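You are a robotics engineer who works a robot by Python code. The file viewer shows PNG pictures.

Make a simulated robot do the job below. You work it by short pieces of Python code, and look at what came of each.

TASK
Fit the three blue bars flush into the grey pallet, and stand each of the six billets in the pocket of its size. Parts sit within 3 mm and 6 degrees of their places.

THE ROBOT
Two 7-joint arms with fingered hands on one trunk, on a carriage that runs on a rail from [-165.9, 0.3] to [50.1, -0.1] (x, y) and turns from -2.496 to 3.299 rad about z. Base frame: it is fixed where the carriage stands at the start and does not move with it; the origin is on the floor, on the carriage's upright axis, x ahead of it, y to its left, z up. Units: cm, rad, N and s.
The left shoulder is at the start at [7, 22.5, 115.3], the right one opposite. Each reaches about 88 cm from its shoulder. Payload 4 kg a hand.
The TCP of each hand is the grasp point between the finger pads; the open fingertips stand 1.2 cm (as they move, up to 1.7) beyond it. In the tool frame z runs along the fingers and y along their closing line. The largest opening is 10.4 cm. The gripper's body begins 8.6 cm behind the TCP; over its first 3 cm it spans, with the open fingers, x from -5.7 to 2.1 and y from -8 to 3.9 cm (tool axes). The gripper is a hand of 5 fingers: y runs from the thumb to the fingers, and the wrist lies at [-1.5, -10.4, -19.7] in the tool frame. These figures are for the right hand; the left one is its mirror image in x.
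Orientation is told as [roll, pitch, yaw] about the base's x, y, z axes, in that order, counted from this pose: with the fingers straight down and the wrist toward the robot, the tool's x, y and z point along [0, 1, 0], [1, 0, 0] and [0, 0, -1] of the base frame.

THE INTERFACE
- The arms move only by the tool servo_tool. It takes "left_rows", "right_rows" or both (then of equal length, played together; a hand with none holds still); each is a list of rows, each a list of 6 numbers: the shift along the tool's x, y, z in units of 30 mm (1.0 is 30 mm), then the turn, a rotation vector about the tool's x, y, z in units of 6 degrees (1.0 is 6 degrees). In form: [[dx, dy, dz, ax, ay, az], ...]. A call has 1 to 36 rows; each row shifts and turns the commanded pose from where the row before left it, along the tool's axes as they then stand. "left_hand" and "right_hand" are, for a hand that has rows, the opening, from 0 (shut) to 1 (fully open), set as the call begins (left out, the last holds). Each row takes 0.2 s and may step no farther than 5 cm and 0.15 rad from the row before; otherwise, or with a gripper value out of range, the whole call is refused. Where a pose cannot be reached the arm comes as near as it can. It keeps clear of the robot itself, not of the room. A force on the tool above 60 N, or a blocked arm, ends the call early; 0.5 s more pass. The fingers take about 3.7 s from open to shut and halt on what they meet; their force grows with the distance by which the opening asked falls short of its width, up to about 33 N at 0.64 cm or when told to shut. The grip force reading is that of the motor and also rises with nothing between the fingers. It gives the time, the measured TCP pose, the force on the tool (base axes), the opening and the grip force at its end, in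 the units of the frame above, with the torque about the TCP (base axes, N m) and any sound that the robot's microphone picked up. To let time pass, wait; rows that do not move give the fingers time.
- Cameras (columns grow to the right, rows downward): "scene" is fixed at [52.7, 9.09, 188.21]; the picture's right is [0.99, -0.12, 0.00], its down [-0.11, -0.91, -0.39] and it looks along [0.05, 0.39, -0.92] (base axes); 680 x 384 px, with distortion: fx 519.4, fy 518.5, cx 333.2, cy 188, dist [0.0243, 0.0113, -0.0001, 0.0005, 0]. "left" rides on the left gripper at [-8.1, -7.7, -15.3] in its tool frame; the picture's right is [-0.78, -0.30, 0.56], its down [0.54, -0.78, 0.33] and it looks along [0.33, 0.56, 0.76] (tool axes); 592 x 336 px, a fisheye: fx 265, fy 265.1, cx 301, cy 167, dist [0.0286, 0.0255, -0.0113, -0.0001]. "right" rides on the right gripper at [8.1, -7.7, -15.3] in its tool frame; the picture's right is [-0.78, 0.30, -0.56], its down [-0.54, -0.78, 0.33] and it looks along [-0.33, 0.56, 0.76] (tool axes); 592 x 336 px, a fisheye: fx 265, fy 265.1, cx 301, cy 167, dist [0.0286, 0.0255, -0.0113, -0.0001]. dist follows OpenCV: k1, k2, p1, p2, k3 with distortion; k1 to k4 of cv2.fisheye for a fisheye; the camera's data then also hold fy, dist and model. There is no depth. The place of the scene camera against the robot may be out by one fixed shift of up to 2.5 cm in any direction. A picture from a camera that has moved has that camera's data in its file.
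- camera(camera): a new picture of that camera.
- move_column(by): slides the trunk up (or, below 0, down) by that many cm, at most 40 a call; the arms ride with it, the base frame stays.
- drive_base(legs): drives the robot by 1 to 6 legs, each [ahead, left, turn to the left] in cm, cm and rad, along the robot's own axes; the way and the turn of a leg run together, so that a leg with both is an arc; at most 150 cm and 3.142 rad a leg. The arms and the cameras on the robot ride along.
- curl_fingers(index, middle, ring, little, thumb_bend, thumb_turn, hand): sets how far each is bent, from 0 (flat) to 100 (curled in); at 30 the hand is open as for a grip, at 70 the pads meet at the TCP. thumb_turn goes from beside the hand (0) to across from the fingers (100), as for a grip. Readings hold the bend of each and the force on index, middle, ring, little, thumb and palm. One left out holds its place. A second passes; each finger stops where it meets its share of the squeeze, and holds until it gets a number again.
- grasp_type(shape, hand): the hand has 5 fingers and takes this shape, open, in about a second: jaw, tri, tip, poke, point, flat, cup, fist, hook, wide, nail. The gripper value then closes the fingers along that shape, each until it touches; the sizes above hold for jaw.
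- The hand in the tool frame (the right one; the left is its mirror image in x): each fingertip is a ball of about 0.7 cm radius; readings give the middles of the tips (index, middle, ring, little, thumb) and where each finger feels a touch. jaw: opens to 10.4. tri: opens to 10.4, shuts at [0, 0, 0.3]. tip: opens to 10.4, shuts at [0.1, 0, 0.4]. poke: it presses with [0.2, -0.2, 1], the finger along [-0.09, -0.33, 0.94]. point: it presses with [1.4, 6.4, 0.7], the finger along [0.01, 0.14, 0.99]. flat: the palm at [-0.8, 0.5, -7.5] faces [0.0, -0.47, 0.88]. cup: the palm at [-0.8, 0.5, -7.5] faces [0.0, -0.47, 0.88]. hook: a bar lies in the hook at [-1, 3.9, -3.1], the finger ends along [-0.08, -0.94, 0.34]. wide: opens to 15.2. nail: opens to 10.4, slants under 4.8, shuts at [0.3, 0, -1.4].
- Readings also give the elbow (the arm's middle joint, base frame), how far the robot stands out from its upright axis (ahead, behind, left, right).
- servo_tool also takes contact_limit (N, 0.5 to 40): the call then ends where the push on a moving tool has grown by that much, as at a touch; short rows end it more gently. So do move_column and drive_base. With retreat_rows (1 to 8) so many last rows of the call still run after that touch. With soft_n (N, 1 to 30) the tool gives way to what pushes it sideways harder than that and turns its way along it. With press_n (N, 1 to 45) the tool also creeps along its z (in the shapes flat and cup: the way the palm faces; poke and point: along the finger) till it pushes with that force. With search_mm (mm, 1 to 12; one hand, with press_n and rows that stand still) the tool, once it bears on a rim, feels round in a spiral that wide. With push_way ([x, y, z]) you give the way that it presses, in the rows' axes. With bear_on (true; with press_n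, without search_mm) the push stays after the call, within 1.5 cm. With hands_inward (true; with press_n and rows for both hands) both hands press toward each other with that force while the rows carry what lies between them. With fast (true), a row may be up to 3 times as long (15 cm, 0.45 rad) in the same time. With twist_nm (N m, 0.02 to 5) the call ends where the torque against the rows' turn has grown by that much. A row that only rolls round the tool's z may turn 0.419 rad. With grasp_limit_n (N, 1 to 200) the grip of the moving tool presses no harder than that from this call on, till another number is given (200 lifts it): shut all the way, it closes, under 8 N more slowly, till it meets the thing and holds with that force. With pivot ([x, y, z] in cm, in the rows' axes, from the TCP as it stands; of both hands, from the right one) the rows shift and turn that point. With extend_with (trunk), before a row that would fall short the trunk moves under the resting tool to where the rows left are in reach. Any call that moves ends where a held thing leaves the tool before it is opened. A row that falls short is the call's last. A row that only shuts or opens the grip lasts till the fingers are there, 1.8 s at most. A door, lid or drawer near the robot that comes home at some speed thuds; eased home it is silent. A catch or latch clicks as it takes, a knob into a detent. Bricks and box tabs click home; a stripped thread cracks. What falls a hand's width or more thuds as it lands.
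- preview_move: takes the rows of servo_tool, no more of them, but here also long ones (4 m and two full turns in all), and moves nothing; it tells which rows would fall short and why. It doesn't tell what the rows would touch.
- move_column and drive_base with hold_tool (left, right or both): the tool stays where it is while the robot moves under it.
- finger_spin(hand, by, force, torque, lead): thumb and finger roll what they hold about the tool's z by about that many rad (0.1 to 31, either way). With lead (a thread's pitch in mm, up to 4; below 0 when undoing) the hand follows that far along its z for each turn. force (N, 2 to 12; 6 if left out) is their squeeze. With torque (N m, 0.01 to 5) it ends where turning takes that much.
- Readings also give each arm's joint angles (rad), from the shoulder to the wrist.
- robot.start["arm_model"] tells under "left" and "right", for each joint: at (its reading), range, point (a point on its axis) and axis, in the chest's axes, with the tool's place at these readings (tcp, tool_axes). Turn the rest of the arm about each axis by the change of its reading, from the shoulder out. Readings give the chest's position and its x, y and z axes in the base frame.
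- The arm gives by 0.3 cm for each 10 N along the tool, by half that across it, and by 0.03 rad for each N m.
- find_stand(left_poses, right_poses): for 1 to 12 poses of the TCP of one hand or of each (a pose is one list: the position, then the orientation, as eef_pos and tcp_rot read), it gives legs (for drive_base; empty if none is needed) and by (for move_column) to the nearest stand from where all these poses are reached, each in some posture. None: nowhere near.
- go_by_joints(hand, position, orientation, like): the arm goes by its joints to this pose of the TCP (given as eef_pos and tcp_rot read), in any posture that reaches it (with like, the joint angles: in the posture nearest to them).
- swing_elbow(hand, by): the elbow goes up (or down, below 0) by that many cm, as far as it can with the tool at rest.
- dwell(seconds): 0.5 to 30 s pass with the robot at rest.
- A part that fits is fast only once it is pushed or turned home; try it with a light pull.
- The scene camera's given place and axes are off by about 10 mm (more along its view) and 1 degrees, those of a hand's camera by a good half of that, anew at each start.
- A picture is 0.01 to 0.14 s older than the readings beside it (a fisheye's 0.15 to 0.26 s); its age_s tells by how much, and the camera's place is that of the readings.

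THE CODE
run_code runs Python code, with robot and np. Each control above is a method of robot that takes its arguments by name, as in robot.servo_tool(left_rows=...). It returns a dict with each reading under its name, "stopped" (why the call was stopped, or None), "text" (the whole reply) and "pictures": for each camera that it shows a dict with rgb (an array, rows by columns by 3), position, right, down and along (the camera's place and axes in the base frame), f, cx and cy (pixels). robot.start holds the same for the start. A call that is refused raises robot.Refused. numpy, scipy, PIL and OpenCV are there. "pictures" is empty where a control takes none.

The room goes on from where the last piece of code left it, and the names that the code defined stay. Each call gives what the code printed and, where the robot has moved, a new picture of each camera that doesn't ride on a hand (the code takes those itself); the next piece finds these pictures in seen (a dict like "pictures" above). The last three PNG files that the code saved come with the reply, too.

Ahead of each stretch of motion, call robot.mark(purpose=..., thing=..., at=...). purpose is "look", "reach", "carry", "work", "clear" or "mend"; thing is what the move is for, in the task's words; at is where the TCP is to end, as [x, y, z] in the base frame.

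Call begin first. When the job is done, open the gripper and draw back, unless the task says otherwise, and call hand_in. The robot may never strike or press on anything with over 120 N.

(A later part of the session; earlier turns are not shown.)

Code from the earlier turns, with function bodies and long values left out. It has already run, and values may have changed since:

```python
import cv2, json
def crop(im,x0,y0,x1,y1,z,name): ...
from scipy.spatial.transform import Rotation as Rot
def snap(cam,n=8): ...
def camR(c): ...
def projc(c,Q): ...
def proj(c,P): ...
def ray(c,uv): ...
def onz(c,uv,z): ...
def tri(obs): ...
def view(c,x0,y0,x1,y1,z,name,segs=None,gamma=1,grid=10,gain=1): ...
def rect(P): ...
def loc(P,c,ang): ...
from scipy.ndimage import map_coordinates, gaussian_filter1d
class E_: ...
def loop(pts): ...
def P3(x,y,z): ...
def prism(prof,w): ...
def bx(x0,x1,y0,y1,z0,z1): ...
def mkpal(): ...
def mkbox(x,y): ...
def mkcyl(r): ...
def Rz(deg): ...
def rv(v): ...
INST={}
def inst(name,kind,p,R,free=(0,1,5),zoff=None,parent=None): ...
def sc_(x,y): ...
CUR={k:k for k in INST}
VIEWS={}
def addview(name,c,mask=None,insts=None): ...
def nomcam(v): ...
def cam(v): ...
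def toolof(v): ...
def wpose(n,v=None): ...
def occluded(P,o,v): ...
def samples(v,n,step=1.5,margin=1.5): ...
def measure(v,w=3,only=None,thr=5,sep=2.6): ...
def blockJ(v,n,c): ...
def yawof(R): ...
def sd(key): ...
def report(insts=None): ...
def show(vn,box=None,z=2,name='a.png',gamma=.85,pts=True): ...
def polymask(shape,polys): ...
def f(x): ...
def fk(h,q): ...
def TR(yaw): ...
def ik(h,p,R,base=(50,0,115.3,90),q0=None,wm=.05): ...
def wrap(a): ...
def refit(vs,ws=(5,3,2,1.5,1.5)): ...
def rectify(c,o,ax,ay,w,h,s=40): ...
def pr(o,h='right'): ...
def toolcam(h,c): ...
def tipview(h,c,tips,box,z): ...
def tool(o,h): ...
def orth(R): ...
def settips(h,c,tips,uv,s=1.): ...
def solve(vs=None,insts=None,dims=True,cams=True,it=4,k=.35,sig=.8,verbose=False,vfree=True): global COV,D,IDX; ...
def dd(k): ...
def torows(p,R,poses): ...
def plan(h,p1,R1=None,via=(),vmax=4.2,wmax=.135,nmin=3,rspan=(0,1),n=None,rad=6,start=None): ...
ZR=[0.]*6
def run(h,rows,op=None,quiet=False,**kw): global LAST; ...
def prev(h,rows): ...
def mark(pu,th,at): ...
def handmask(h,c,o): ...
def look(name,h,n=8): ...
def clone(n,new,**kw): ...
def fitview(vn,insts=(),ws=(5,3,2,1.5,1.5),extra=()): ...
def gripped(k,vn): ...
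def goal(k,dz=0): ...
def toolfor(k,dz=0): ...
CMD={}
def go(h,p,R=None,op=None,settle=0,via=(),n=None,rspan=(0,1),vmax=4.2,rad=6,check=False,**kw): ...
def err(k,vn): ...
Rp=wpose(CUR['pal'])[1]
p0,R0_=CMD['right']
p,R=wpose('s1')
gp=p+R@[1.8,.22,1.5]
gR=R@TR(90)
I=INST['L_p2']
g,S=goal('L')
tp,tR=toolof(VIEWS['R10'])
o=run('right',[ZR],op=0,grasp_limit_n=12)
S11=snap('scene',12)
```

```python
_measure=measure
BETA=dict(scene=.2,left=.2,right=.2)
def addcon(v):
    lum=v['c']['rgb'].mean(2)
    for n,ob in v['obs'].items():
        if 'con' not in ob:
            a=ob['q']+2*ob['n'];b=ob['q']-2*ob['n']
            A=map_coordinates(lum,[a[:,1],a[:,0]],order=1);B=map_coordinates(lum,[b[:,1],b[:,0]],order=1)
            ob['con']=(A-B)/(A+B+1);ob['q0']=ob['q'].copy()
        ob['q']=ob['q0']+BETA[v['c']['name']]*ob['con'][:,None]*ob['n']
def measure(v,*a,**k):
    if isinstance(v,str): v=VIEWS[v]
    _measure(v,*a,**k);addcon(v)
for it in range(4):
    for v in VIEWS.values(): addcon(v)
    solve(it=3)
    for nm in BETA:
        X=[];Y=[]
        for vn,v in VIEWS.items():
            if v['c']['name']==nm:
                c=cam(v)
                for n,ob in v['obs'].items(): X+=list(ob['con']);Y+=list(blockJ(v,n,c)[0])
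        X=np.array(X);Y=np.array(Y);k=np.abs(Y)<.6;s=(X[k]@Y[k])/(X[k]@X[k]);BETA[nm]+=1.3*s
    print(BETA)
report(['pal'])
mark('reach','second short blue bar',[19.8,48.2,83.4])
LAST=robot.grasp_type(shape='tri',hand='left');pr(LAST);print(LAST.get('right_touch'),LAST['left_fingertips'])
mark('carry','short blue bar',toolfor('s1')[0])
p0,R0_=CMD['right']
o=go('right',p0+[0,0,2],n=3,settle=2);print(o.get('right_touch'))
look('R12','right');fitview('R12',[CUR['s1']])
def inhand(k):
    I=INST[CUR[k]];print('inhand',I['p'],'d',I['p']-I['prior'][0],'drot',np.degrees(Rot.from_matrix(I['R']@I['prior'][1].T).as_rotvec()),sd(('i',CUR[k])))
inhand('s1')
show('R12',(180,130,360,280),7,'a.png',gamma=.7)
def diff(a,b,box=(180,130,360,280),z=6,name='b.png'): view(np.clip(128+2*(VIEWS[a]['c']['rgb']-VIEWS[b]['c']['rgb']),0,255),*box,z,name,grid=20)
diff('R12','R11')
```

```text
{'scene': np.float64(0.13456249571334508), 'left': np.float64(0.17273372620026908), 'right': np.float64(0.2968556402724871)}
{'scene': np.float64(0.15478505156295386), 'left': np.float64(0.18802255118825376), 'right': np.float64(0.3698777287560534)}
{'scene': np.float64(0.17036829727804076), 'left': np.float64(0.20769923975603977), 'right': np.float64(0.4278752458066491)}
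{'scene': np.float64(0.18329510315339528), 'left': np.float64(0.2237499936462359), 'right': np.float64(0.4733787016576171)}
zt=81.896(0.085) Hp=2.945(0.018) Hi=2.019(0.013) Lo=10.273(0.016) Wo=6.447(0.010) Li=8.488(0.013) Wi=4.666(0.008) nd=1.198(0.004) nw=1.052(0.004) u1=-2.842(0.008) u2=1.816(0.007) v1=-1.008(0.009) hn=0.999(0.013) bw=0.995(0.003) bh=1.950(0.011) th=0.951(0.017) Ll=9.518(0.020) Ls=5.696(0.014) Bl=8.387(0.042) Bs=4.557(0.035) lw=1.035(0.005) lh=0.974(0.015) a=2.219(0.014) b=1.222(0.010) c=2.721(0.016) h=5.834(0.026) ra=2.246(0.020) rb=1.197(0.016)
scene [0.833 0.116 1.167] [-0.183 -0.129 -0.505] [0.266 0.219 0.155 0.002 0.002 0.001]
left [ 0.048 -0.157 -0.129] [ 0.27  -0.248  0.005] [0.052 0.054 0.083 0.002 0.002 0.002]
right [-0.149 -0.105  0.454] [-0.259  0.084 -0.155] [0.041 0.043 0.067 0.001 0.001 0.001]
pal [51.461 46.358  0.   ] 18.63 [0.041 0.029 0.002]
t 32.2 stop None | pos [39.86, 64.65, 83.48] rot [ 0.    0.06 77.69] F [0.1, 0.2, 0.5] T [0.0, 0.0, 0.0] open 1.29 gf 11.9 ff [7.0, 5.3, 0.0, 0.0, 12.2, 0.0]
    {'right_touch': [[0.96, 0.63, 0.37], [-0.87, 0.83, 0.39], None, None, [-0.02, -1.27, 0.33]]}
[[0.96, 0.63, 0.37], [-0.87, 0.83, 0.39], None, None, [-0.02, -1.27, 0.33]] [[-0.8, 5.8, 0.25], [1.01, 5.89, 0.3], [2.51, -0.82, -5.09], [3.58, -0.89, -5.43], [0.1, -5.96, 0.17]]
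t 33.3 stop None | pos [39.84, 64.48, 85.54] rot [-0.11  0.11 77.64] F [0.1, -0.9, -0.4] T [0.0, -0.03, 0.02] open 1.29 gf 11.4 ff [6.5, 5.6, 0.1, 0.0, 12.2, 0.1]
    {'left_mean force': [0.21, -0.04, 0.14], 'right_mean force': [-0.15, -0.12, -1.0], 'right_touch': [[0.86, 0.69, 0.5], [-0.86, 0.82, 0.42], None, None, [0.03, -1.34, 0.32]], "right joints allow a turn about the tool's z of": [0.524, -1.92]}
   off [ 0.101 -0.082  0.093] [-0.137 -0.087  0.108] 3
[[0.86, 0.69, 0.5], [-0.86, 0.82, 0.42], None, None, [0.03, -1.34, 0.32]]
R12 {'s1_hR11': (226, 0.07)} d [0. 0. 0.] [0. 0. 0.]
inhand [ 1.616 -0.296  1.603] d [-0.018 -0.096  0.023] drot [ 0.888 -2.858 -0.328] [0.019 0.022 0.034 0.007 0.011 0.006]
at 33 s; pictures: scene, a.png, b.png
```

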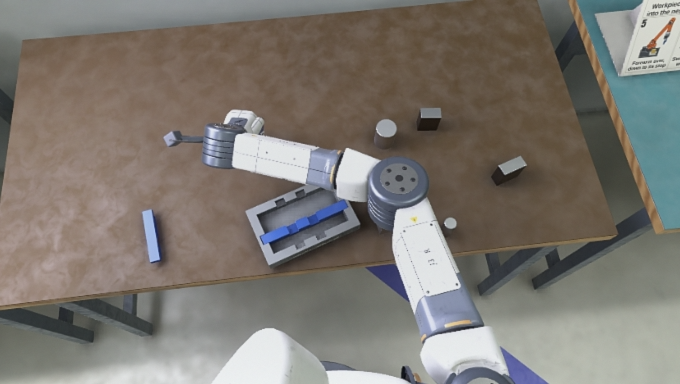

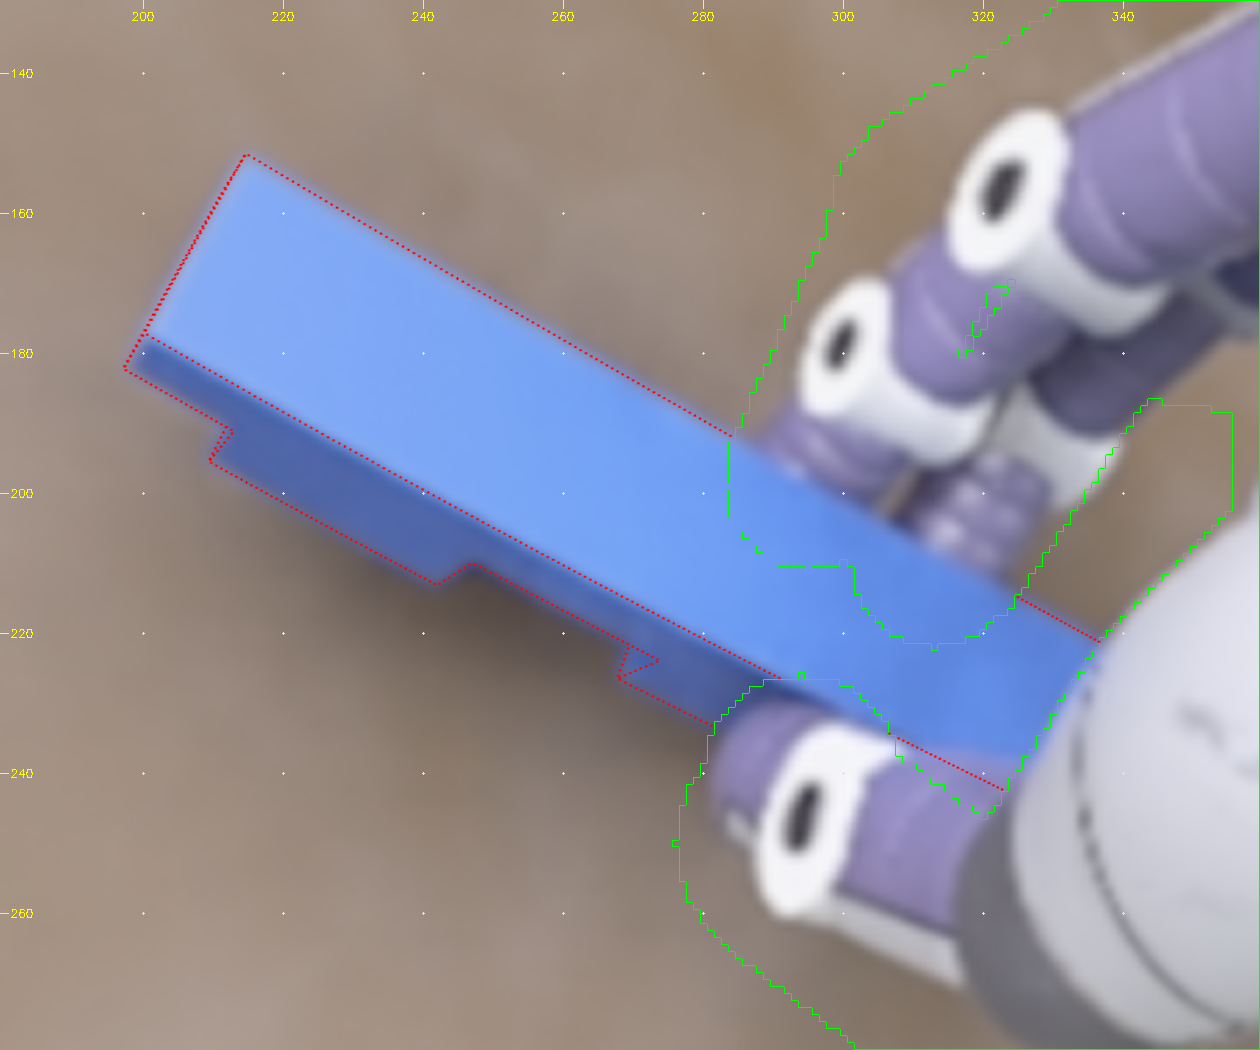

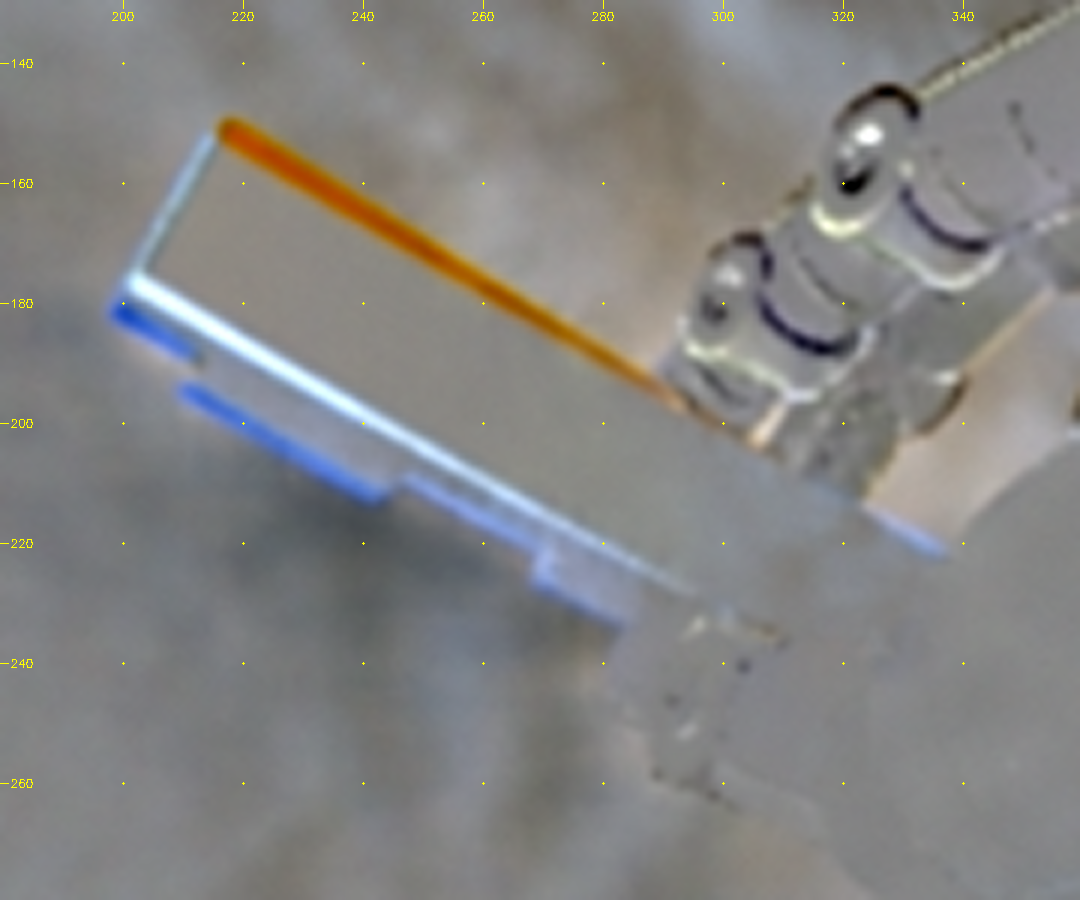

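```python
LAST=robot.dwell(seconds=0.6);pr(LAST)
look('R13','right');VIEWS['R12']['obs']={}
fitview('R13',[CUR['s1']]);inhand('s1');diff('R13','R12')
for it in range(8):
    for v in VIEWS.values(): addcon(v)
    solve(it=2)
    for nm in BETA:
        X=[];Y=[]
        for vn,v in VIEWS.items():
            if v['c']['name']==nm:
                c=cam(v)
                for n,ob in v['obs'].items(): X+=list(ob['con']);Y+=list(blockJ(v,n,c)[0])
        X=np.array(X);Y=np.array(Y);k=np.abs(Y)<.6;s=(X[k]@Y[k])/(X[k]@X[k]);BETA[nm]+=1.6*s
print(BETA);report(['pal']);inhand('s1')
```

```text
t 33.9 stop None | pos [39.85, 64.49, 85.54] rot [-0.11  0.11 77.64] F [-0.9, -0.2, -0.9] T [-0.01, 0.0, -0.01] open 1.31 gf 11.6 ff [7.2, 5.1, 0.0, 0.1, 12.4, 0.1]
    {'left_mean force': [-0.01, 0.03, -0.1], 'right_mean force': [-0.13, 0.04, -0.97], 'right_touch': [[0.9, 0.72, 0.42], [-0.89, 0.72, 0.47], None, None, [0.15, -1.3, 0.31]]}
R13 {'s1_hR11': (226, 0.08)} d [0. 0. 0.] [0. 0. 0.]
inhand [ 1.623 -0.279  1.606] d [-0.012 -0.079  0.026] drot [ 0.708 -2.793 -0.173] [0.019 0.022 0.034 0.007 0.011 0.006]
{'scene': np.float64(0.22699715868885909), 'left': np.float64(0.28076193245533804), 'right': np.float64(0.6236383366266849)}
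zt=81.932(0.063) Hp=2.950(0.018) Hi=2.036(0.013) Lo=10.261(0.015) Wo=6.440(0.010) Li=8.489(0.013) Wi=4.669(0.007) nd=1.198(0.004) nw=1.055(0.004) u1=-2.839(0.008) u2=1.816(0.007) v1=-1.009(0.009) hn=1.001(0.013) bw=0.989(0.003) bh=1.962(0.011) th=0.954(0.017) Ll=9.505(0.019) Ls=5.689(0.013) Bl=8.386(0.041) Bs=4.563(0.032) lw=1.037(0.005) lh=0.988(0.015) a=2.216(0.014) b=1.219(0.010) c=2.714(0.016) h=5.842(0.026) ra=2.240(0.020) rb=1.193(0.017)
scene [0.86  0.129 1.185] [-0.17  -0.149 -0.511] [0.264 0.219 0.155 0.002 0.002 0.001]
left [ 0.045 -0.161 -0.144] [ 0.27  -0.246 -0.005] [0.052 0.054 0.079 0.002 0.002 0.002]
right [-0.137 -0.116  0.431] [-0.247  0.084 -0.156] [0.037 0.038 0.052 0.001 0.001 0.001]
pal [51.451 46.358  0.   ] 18.64 [0.039 0.028 0.001]
inhand [ 1.637 -0.271  1.591] d [ 0.003 -0.071  0.011] drot [ 0.555 -2.65  -0.262] [0.042 0.038 0.037 0.008 0.011 0.006]
at 34 s; pictures: scene, b.png
```

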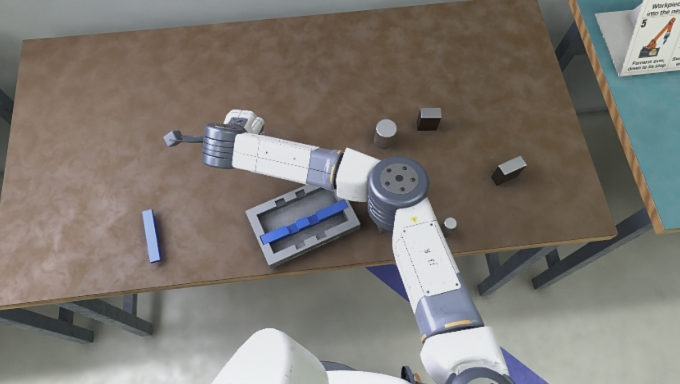

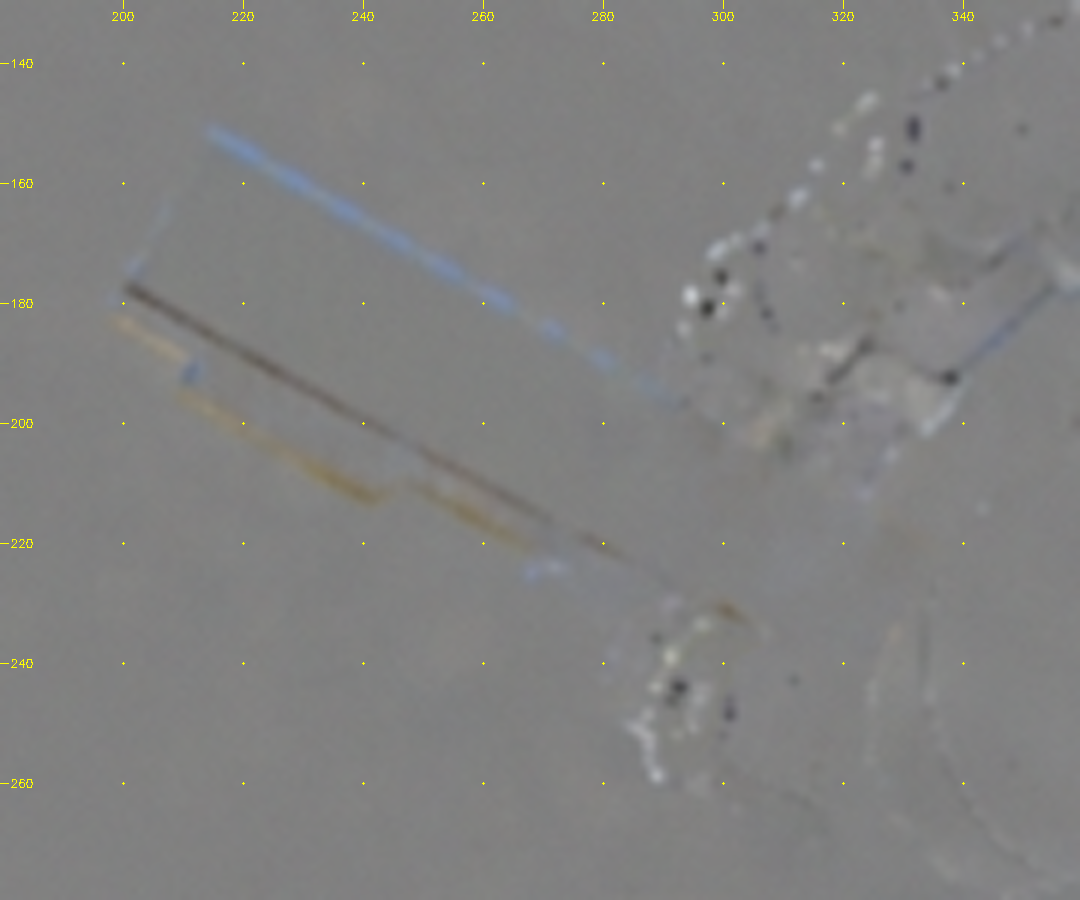

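```python
def go2(A,settle=1,ops={},**kw):
    global LAST
    sts={h:CMD.get(h) or tool(LAST,h) for h in A}
    n=max(len(plan(h,start=sts[h],**a)) for h,a in A.items())
    rows={h+'_rows':plan(h,start=sts[h],**{**a,'n':n}) for h,a in A.items()}
    t=robot.preview_move(**rows)['text']
    if not t.startswith('every row is in reach'): raise RuntimeError(t)
    o=robot.servo_tool(**{k:r+[ZR]*settle for k,r in rows.items()},**{h+'_hand':x/10.4 for h,x in ops.items()},**kw);LAST=o
    for h,a in A.items():
        pr(o,h);CMD[h]=None if o['stopped'] else (np.array(a['p1']),a['R1']);q,S=tool(o,h);print('   off',q-a['p1'],np.degrees(Rot.from_matrix(S@a['R1'].T).as_rotvec()),n)
    return o
CUR['pal']='pal'
for v in VIEWS.values():
    v['insts']=['pal' if n=='pal1' else n for n in v['insts']]
    if 'pal1' in v['obs']: v['obs']['pal']=v['obs'].pop('pal1')
tp,tR=toolfor('s1',2.3);p0=CMD['right'][0]
p,R=wpose('s2');gp=p+R@[1.72,-.22,1.5];gR=R@TR(-90)
mark('carry','short blue bar',toolfor('s1')[0])
o=go2(dict(right=dict(p1=tp,R1=tR,via=[p0+[1,-1,3.3],tp+[0,0,2.2]],rspan=(.02,.92),rad=3,vmax=3.2),left=dict(p1=gp+[0,0,3.5],R1=gR,via=[gp+[0,0,9]],rspan=(0,.9))),ops=dict(left=3.5),settle=2)
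print(o.get('right_touch'))
def rehand(k,s=(.1,.1,.04,.02,.02,.03)):
    I=clone(CUR[k],k+'_h%d'%len(INST));I['prior']=(I['p'].copy(),I['R'].copy(),list(s))
rehand('s1')
look('R14','right');fitview('R14',[CUR['s1'],'L_p2']);inhand('s1');err('s1','R14');err('L','R14')
v=look('L14','left');v['tools']={'right':toolof(VIEWS['R14'])};v['skip']=(CUR['s1'],'cube','m','c','lg');fitview('L14',[])
show('R14',(100,20,440,336),3.6,'a.png');show('L14',(200,0,460,280),4,'b.png')
```

```text
t 38.2 stop None | pos [52.47, 48.59, 86.82] rot [   2.75   -0.74 -162.61] F [-0.1, 0.1, -1.1] T [0.01, -0.01, 0.0] open 1.3 gf 13.0 ff [7.6, 4.8, 0.0, 0.0, 12.5, 0.0]
    {'left_mean force': [0.39, 0.31, -0.12], 'right_mean force': [0.14, -0.08, -1.45], 'right_touch': [[0.9, 0.74, 0.52], [-0.91, 0.67, 0.38], None, None, [0.16, -1.25, 0.3]], "left joints allow a turn about the tool's z of": [1.396, -0.873], "right joints allow a turn about the tool's z of": [3.491, -2.269]}
   off [0.052 0.098 0.083] [-0.24   0.275  0.191] 19
t 38.2 stop None | pos [19.84, 48.21, 86.93] rot [-0.17  0.    9.57] F [0.5, 0.2, -0.2] T [-0.02, 0.0, -0.03] open 3.41 gf 0.1 ff [0.0, 0.1, 0.0, 0.0, 0.1, 0.1]
    {'left_mean force': [0.39, 0.31, -0.12], 'right_mean force': [0.14, -0.08, -1.45], 'right_touch': [[0.9, 0.74, 0.52], [-0.91, 0.67, 0.38], None, None, [0.16, -1.25, 0.3]], "left joints allow a turn about the tool's z of": [1.396, -0.873], "right joints allow a turn about the tool's z of": [3.491, -2.269]}
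   off [ 0.032  0.02  -0.002] [-0.17  -0.029  0.033] 19
[[0.9, 0.74, 0.52], [-0.91, 0.67, 0.38], None, None, [0.16, -1.25, 0.3]]
R14 {'pal': (689, 0.08), 'L_p2': (271, 0.15), 's1_h20': (210, 0.11), 's2': (125, 0.11), 'cube': (65, 0.31)} d [-0.223  0.064 -0.059] [-0.245  0.057 -0.057]
inhand [ 1.614 -0.277  1.608] d [-0.023 -0.006  0.017] drot [ 1.567 -0.371  1.627] [0.022 0.02  0.035 0.007 0.014 0.007]
err uvz [0.221 0.003 2.328] rot [ 0.187 -1.595 -1.547] sd [0.022 0.02  0.035 0.007 0.014 0.007] inhand [ 1.614 -0.277  1.608]
err uvz [ 0.058 -0.025 -0.045] rot [-0.133 -0.005  0.04 ] sd [0.041 0.012 0.059 0.004 0.006 0.002] inhand [51.836 45.397  0.944]
L14 {'pal': (250, 0.09), 'L_p2': (61, 0.16), 's2': (242, 0.14), 'f': (12, 0.63), 'C': (47, 0.56)} d [-0.012 -0.011 -0.143] [-0.018 -0.037 -0.15 ]
at 38 s; pictures: scene, a.png, b.png
```

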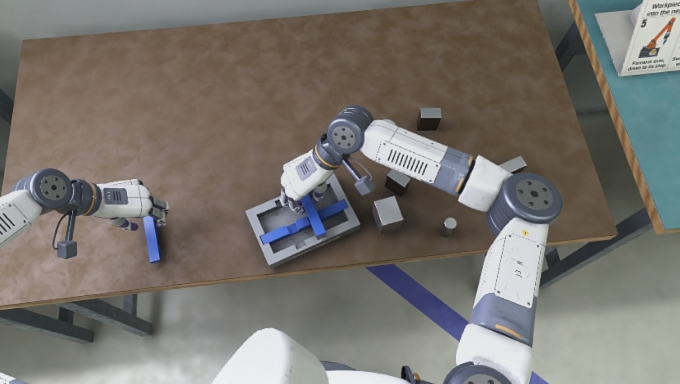

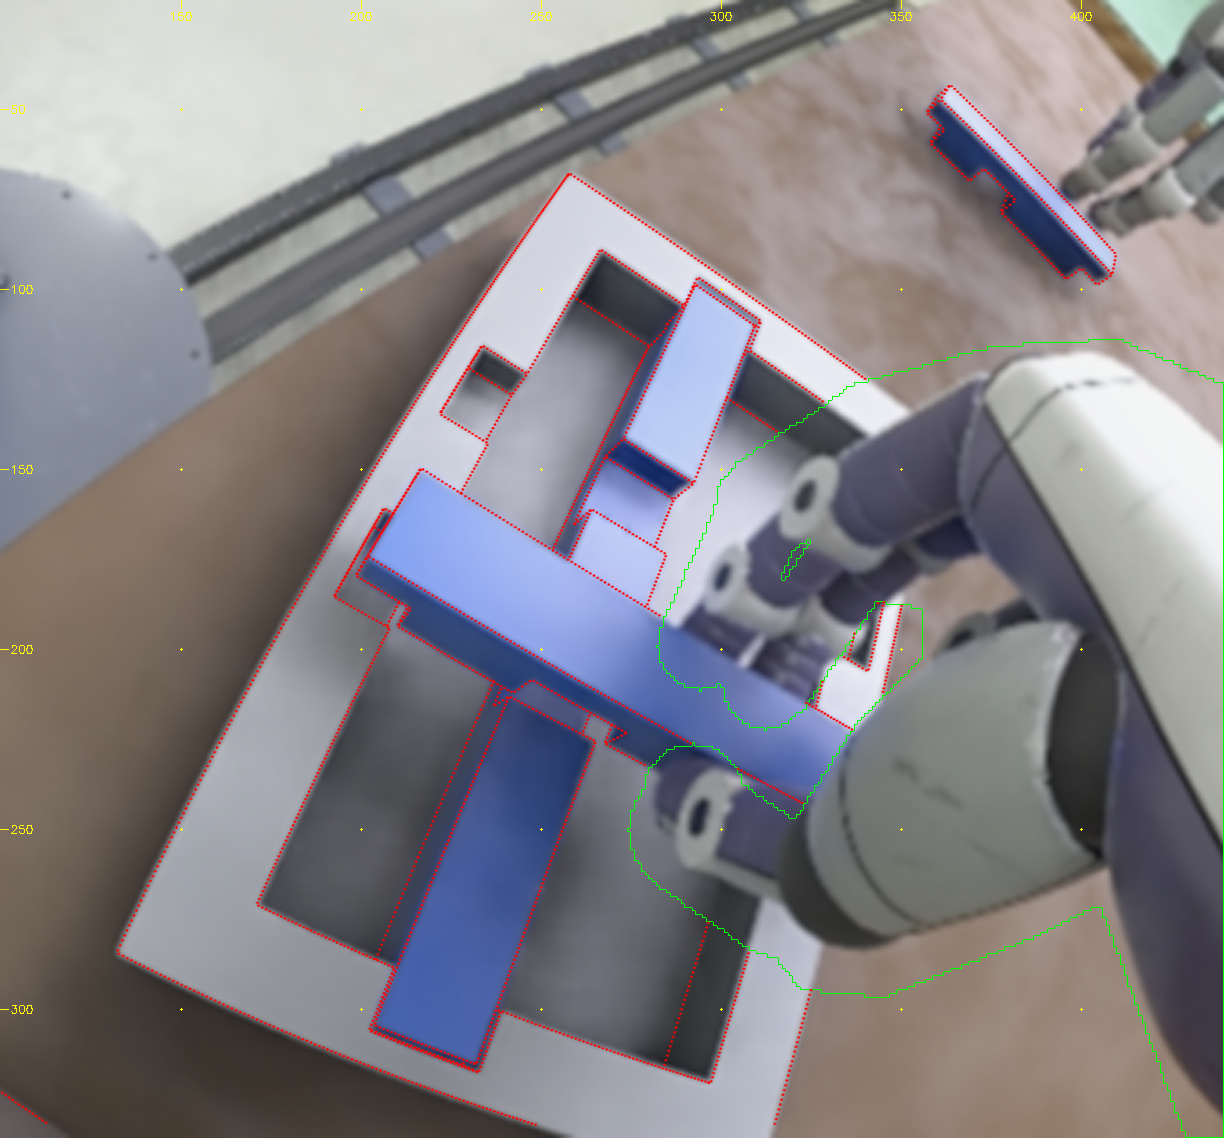

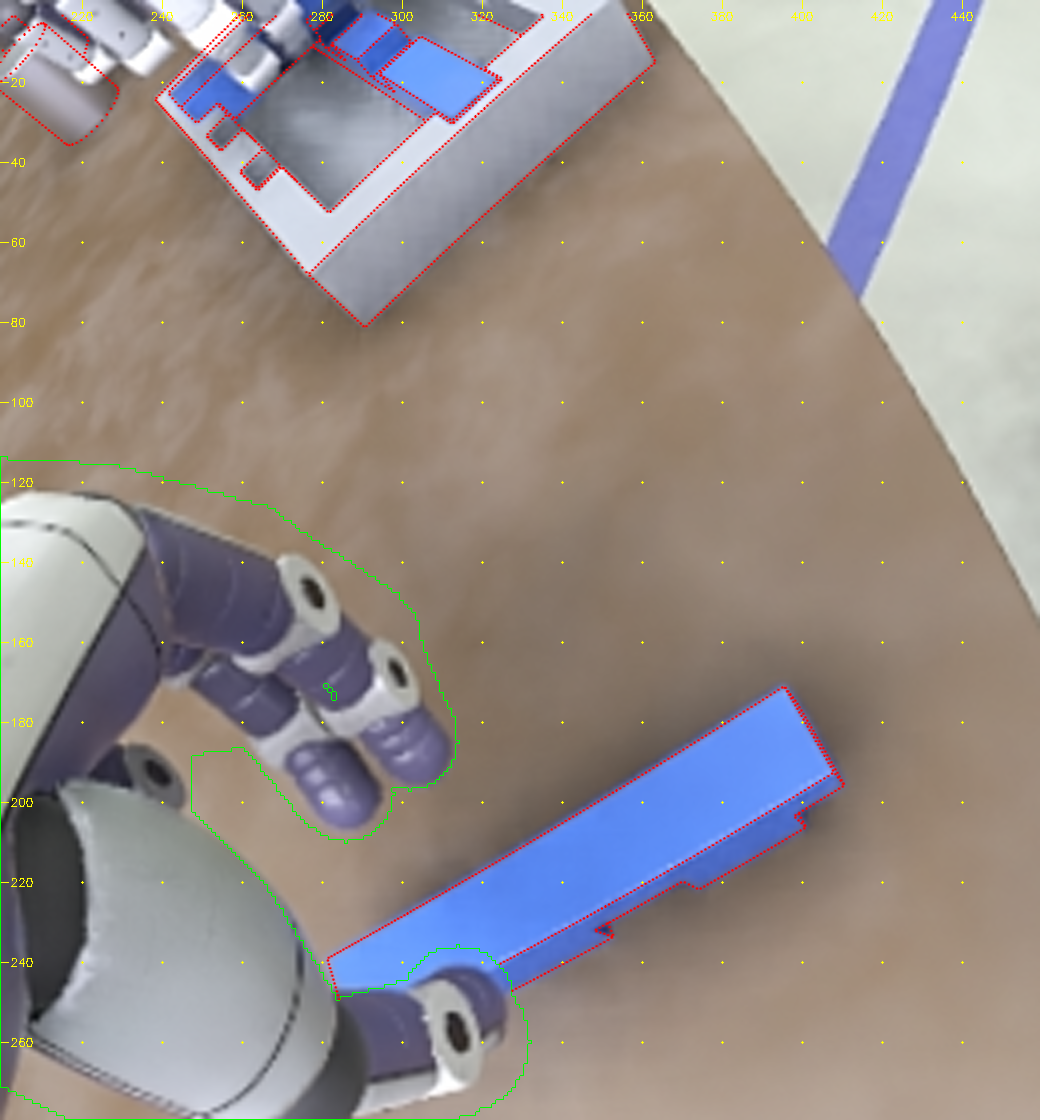

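```python
VIEWS['L14']['skip']=VIEWS['L14']['skip']+('f','C','L_p2')
VIEWS['L14']['mask']|=polymask((336,592),[[(200,0),(290,0),(268,24),(236,22),(200,22)]])
refit(['R14','L14'],(1.5,1.5));report(['pal','s2']);err('s1','R14')
def armmask(o,hs=('left','right')):
    c=cam('S0');m=np.zeros((384,680),np.uint8)
    def cap(a,b,r):
        for t in np.linspace(0,1,max(2,int(np.linalg.norm(b-a)/r*3))):
            P=a+(b-a)*t;q=proj(c,P)[0];z=(P-c['position'])@c['along']
            if np.abs(q).max()<3000: cv2.circle(m,(int(q[0]*16),int(q[1]*16)),int(16*r*520/z),1,-1,8,4)
    for h in hs:
        p,R=tool(o,h);s=np.array([1 if h=='right' else -1,1,1]);T=lambda x:p+R@(np.array(x)*s)
        Rc=np.array(o['chest axes']).T;J=fk(h,o[h+'_joint angles'])[2]@Rc.T+o['chest position']
        cap(J[1],J[3],6);cap(J[3],J[5],5);cap(J[5],T([-1.5,-4,-11]),4.3);cap(T([-1.5,-3,-10]),T([-1.5,1,-7]),4);cap(T([8.1,-7.7,-15.3]),T([8.6,-8.5,-16.5]),2.3);cap(T([8.1,-7.7,-15.3]),T([0,-8,-16]),1.8)
        t=np.array(o[h+'_fingertips'])*s
        for i in(0,1): cap(T(t[i]),T(t[i]+[0,2,-3.5]),1.1);cap(T(t[i]+[0,2,-3.5]),T([t[i][0],2,-8]),1.3)
        cap(T(t[4]),T(t[4]+[0,-1.3,-2]),1.2);cap(T(t[4]+[0,-1.3,-2]),T([0,-3,-8]),1.7)
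    return m>0
def lookS(name,n=12): return addview(name,snap('scene',n),armmask(LAST))
def fuse(k,vh,vs):
    v=VIEWS[vh];hn=CUR[k];p,R=wpose(hn,v);n=k+'_w'+vh
    inst(n,k,p-[0,0,dd('zt')],R,free=INST[hn]['free']);I=INST[n];I['prior']=(I['p'].copy(),R.copy(),[.3,.3,.06,.025,.025,.05]);CUR[k]=n
    v['insts']=list(CUR.values());s=lookS(vs)
    for w in(2,1.5,1.5):
        measure(vh,w);measure(vs,w);st=solve([vh,vs],insts=[n],dims=False,cams=False)
    print(st[vs]);r=err(k,vh)
    p,R=wpose(n);tp,tR=toolof(v);INST[hn]['p']=tR.T@(p-tp);INST[hn]['R']=tR.T@R;CUR[k]=hn
    return r
fuse('s1','R14','S14')
show('S14',(235,165,375,275),8,'b.png');show('R14',(180,130,360,280),7,'a.png',gamma=.7)
```

```text
R14 {'pal': (679, 0.07), 'L_p2': (261, 0.14), 's1_h20': (212, 0.1), 's2': (125, 0.1), 'cube': (65, 0.33)}
L14 {'pal': (254, 0.1), 's2': (242, 0.12)}
zt=81.988(0.052) Hp=2.949(0.013) Hi=2.028(0.013) Lo=10.259(0.013) Wo=6.432(0.009) Li=8.487(0.011) Wi=4.663(0.007) nd=1.197(0.004) nw=1.056(0.004) u1=-2.840(0.007) u2=1.815(0.007) v1=-1.007(0.008) hn=0.999(0.013) bw=0.988(0.002) bh=1.958(0.010) th=0.953(0.016) Ll=9.507(0.018) Ls=5.685(0.012) Bl=8.387(0.041) Bs=4.562(0.026) lw=1.039(0.005) lh=0.983(0.013) a=2.211(0.013) b=1.219(0.010) c=2.706(0.013) h=5.839(0.024) ra=2.239(0.019) rb=1.192(0.016)
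scene [0.663 0.101 1.178] [-0.184 -0.069 -0.514] [0.242 0.204 0.147 0.002 0.002 0.001]
left [ 0.068 -0.16  -0.228] [ 0.287 -0.311 -0.045] [0.046 0.049 0.069 0.001 0.001 0.001]
right [-0.168 -0.164  0.386] [-0.326  0.127 -0.172] [0.032 0.032 0.045 0.001 0.001 0.001]
pal [51.402 46.344  0.   ] 18.61 [0.032 0.024 0.001]
s2 [19.862 46.458  0.   ] 99.45 [0.041 0.044 0.002]
err uvz [0.206 0.008 2.286] rot [ 0.182 -1.667 -1.51 ] sd [0.036 0.034 0.037 0.007 0.014 0.007] inhand [ 1.653 -0.279  1.603]
{'pal': (288, 0.06), 'L_p2': (134, 0.09), 's1_wR14': (31, 0.08), 's2': (31, 0.07), 'cube': (68, 0.08), 'm': (13, 0.06), 'f': (48, 0.14), 'lg': (28, 0.06), 'c': (40, 0.13)}
err uvz [0.205 0.027 2.263] rot [ 0.94  -1.942 -1.882] sd [0.022 0.026 0.042 0.013 0.007 0.007] inhand [53.308 47.015  3.255]
at 38 s; pictures: b.png, a.png
```

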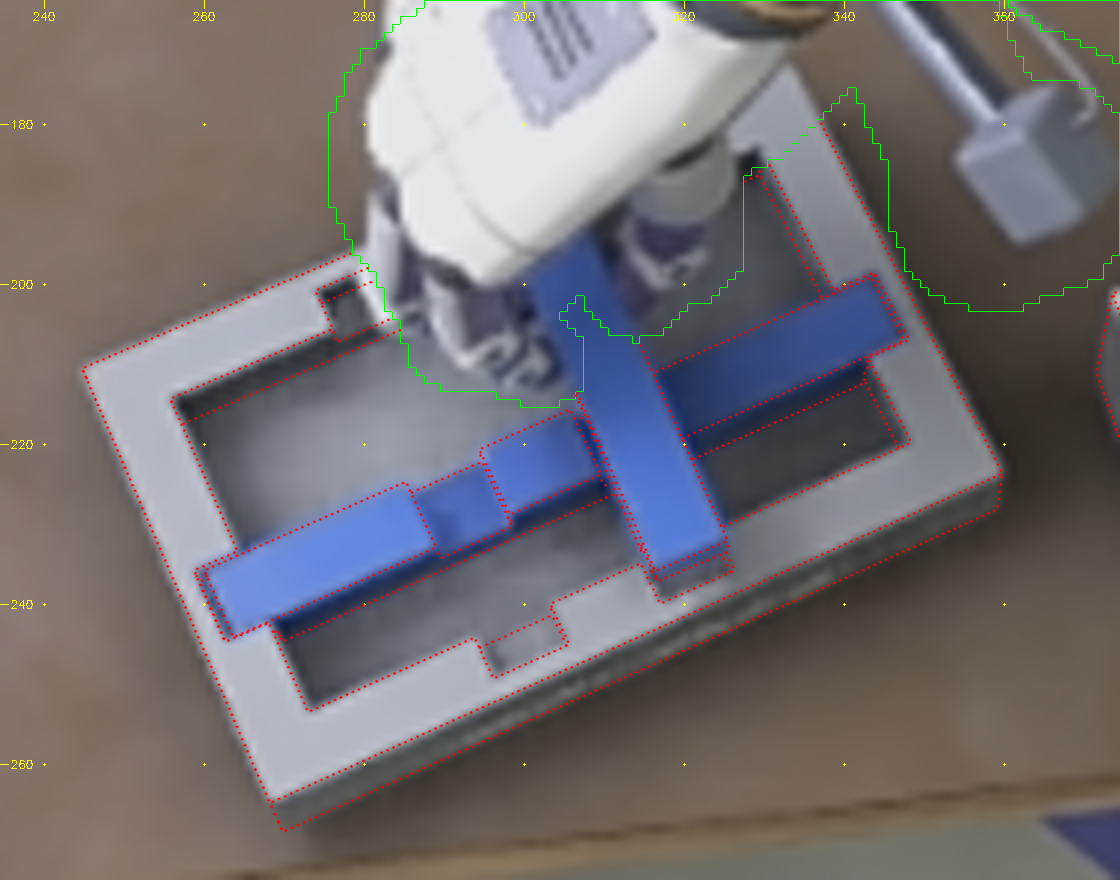

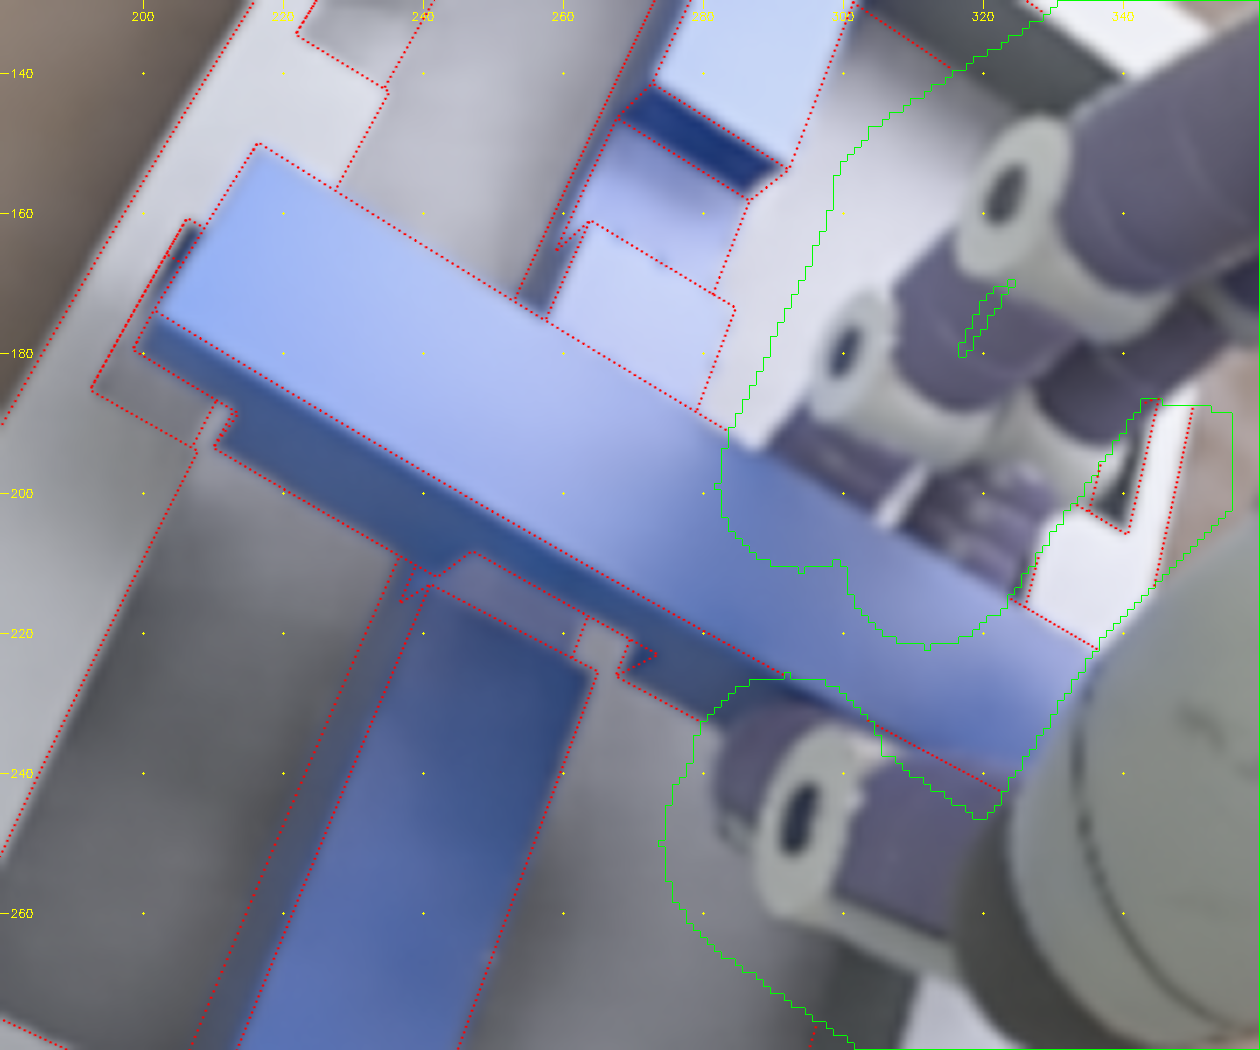

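```python
def corrected(k,vn,dz,du=(0,0)):
    h=VIEWS[vn]['c']['name'];tp,tR=toolfor(k,dz);tp=tp+wpose('pal')[1]@[*du,0];cp,cR=toolof(VIEWS[vn]);p0,R0_=CMD.get(h) or (cp,cR)
    return p0+(tp-cp),tR@cR.T@R0_
def descend(h,tp,tR,lat,ver,settle=2,**kw):
    p0,R0_=CMD.get(h) or tool(LAST,h);w=Rot.from_matrix(tR@R0_.T).as_rotvec()
    poses=[(p0+(tp-p0)*[a,a,b],rv(w*a)@R0_) for a,b in zip(lat,ver)]
    o=run(h,torows(p0,R0_,poses)+[ZR]*settle,**kw);CMD[h]=None if o['stopped'] else (tp,tR);return o
tp,tR=corrected('s1','R14',1.25,(.02,0))
o=descend('right',tp,tR,[.6,1,1,1],[.1,.3,.75,1],contact_limit=4)
rehand('s1');look('R15','right');fitview('R15',[CUR['s1']]);inhand('s1');err('s1','R15');fuse('s1','R15','S15')
show('R15',(180,130,360,280),7,'a.png',gamma=.7)
```

```text
t 39.6 stop None | pos [52.33, 48.48, 85.71] rot [   3.84   -2.41 -161.  ] F [0.2, -0.3, -1.0] T [-0.04, 0.02, 0.03] open 1.19 gf 10.9 ff [7.3, 4.7, 0.0, 0.0, 12.1, 0.0]
    {'left_mean force': [0.01, 0.08, 0.06], 'right_mean force': [0.07, -0.78, -0.75], 'right_touch': [[0.81, 0.7, 0.37], [-0.94, 0.66, 0.41], None, None, [-0.03, -1.38, 0.36]], "right joints allow a turn about the tool's z of": [3.491, -2.269]}
R15 {'pal': (700, 0.07), 'L_p2': (257, 0.86), 's1_h22': (188, 0.13), 's2': (127, 0.1), 'cube': (66, 0.4)} d [-0.029  0.033 -0.076] [-0.05  -0.027  0.06 ]
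inhand [ 1.548 -0.355  1.627] d [-0.085 -0.077  0.001] drot [-0.496  0.344 -1.696] [0.021 0.032 0.038 0.011 0.012 0.006]
err uvz [0.148 0.082 1.241] rot [-0.305  0.495  1.605] sd [0.021 0.032 0.038 0.011 0.012 0.006] inhand [ 1.548 -0.355  1.627]
{'pal': (288, 0.06), 'L_p2': (129, 0.38), 's1_wR15': (18, 0.26), 's2': (31, 0.06), 'cube': (70, 0.08), 'm': (13, 0.05), 'f': (49, 0.14), 'lg': (38, 0.06), 'c': (41, 0.14)}
err uvz [0.179 0.071 1.279] rot [-0.884  0.204  1.887] sd [0.036 0.027 0.047 0.012 0.012 0.007] inhand [53.269 47.047  2.27 ]
at 40 s; pictures: scene, a.png
```

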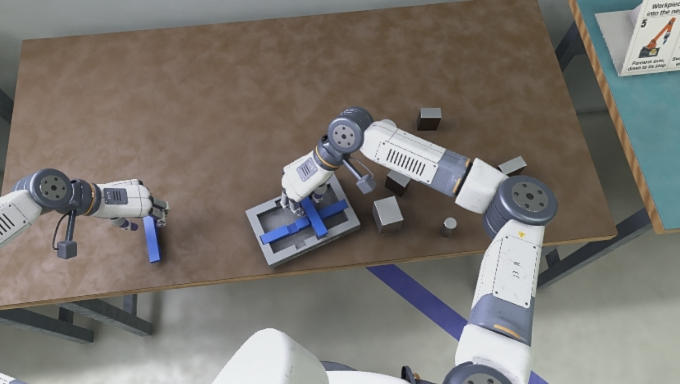

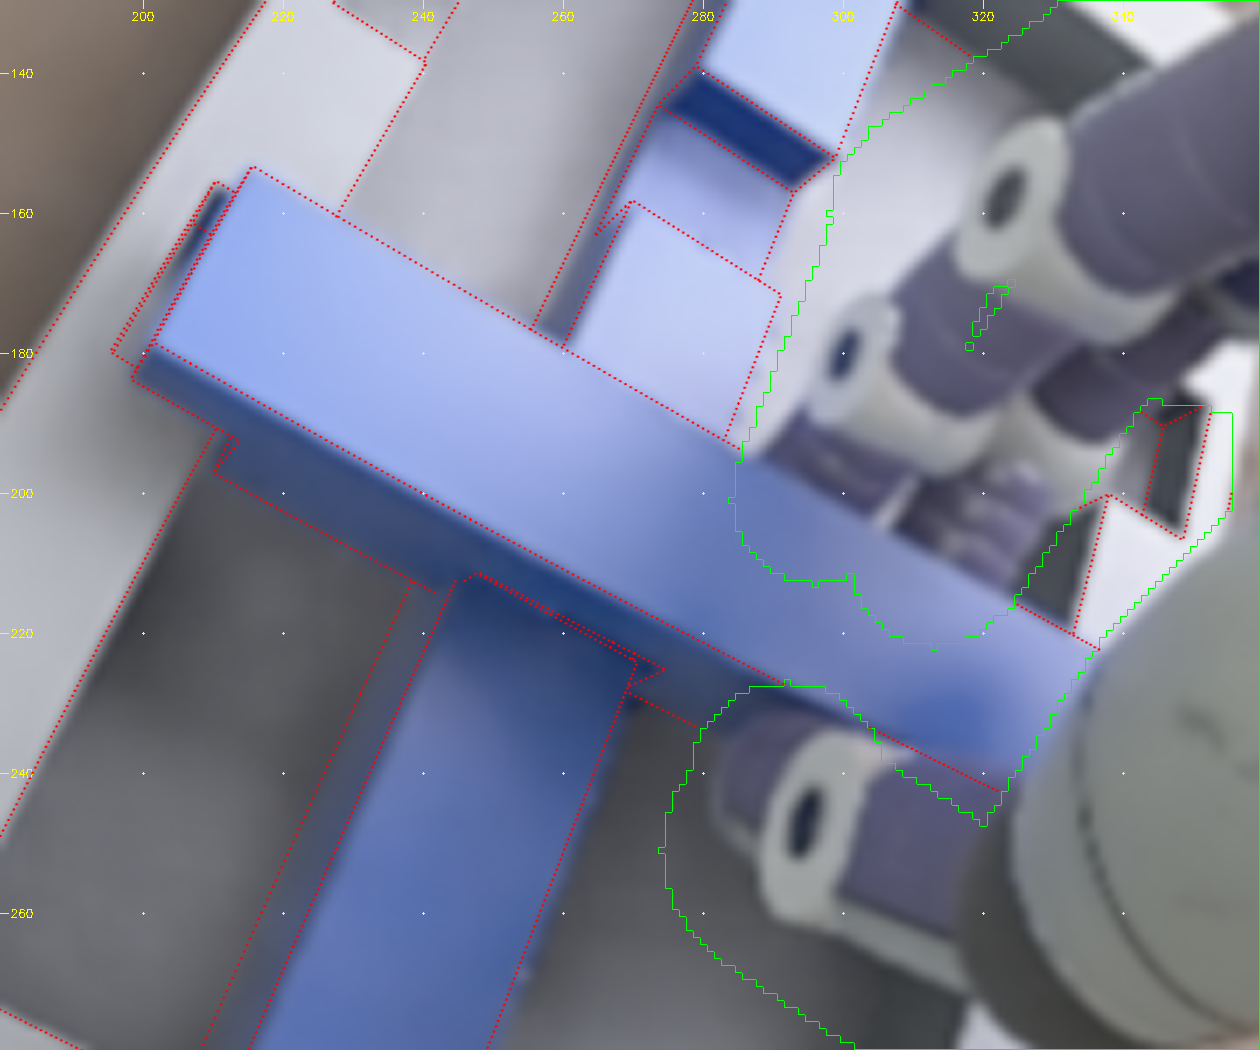

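```python
I=clone('L_p2','L_p3');g,S=goal('L');I['prior']=(g-[0,0,dd('zt')+.03],S,[.1,.1,.04,.02,.005,.01])
VIEWS['R15']['insts']=list(CUR.values())
fitview('R15',[CUR['s1'],'L_p3']);inhand('s1');err('s1','R15');err('L','R15');fuse('s1','R15','S15')
print(LAST['right_fingertips'],LAST['right_bend'])
show('S15',(235,165,375,275),8,'c.png');show('R15',(180,130,360,320),6,'a.png',gamma=.6,pts=False);diff('R15','R14')
```

```text
R15 {'pal': (714, 0.06), 'L_p3': (261, 0.15), 's1_h22': (191, 0.13), 's2': (127, 0.1), 'cube': (65, 0.43)} d [-0.023  0.03  -0.079] [-0.062 -0.029  0.074]
inhand [ 1.548 -0.355  1.627] d [-0.086 -0.076  0.001] drot [-0.506  0.351 -1.701] [0.021 0.032 0.038 0.011 0.012 0.006]
err uvz [0.149 0.086 1.246] rot [-0.318  0.499  1.594] sd [0.021 0.032 0.038 0.011 0.012 0.006] inhand [ 1.548 -0.355  1.627]
err uvz [ 0.029  0.039 -0.043] rot [-0.724  0.177  0.102] sd [0.036 0.015 0.035 0.008 0.005 0.002] inhand [51.738 45.436  0.948]
{'pal': (288, 0.05), 'L_p3': (120, 0.07), 's1_wR15': (18, 0.26), 's2': (31, 0.06), 'cube': (70, 0.08), 'm': (13, 0.05), 'f': (49, 0.14), 'lg': (38, 0.06), 'c': (41, 0.14)}
err uvz [0.178 0.073 1.283] rot [-0.889  0.218  1.873] sd [0.036 0.027 0.047 0.012 0.012 0.007] inhand [53.268 47.049  2.274]
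[[0.7, 1.11, 0.56], [-0.84, 1.16, 0.5], [-2.43, -0.41, -6.51], [-3.75, -0.53, -7.11], [0.02, -1.79, 0.37]] [66.0, 66.0, 100.0, 100.0, 62.0, 100.0]
at 40 s; pictures: c.png, a.png, b.png
```

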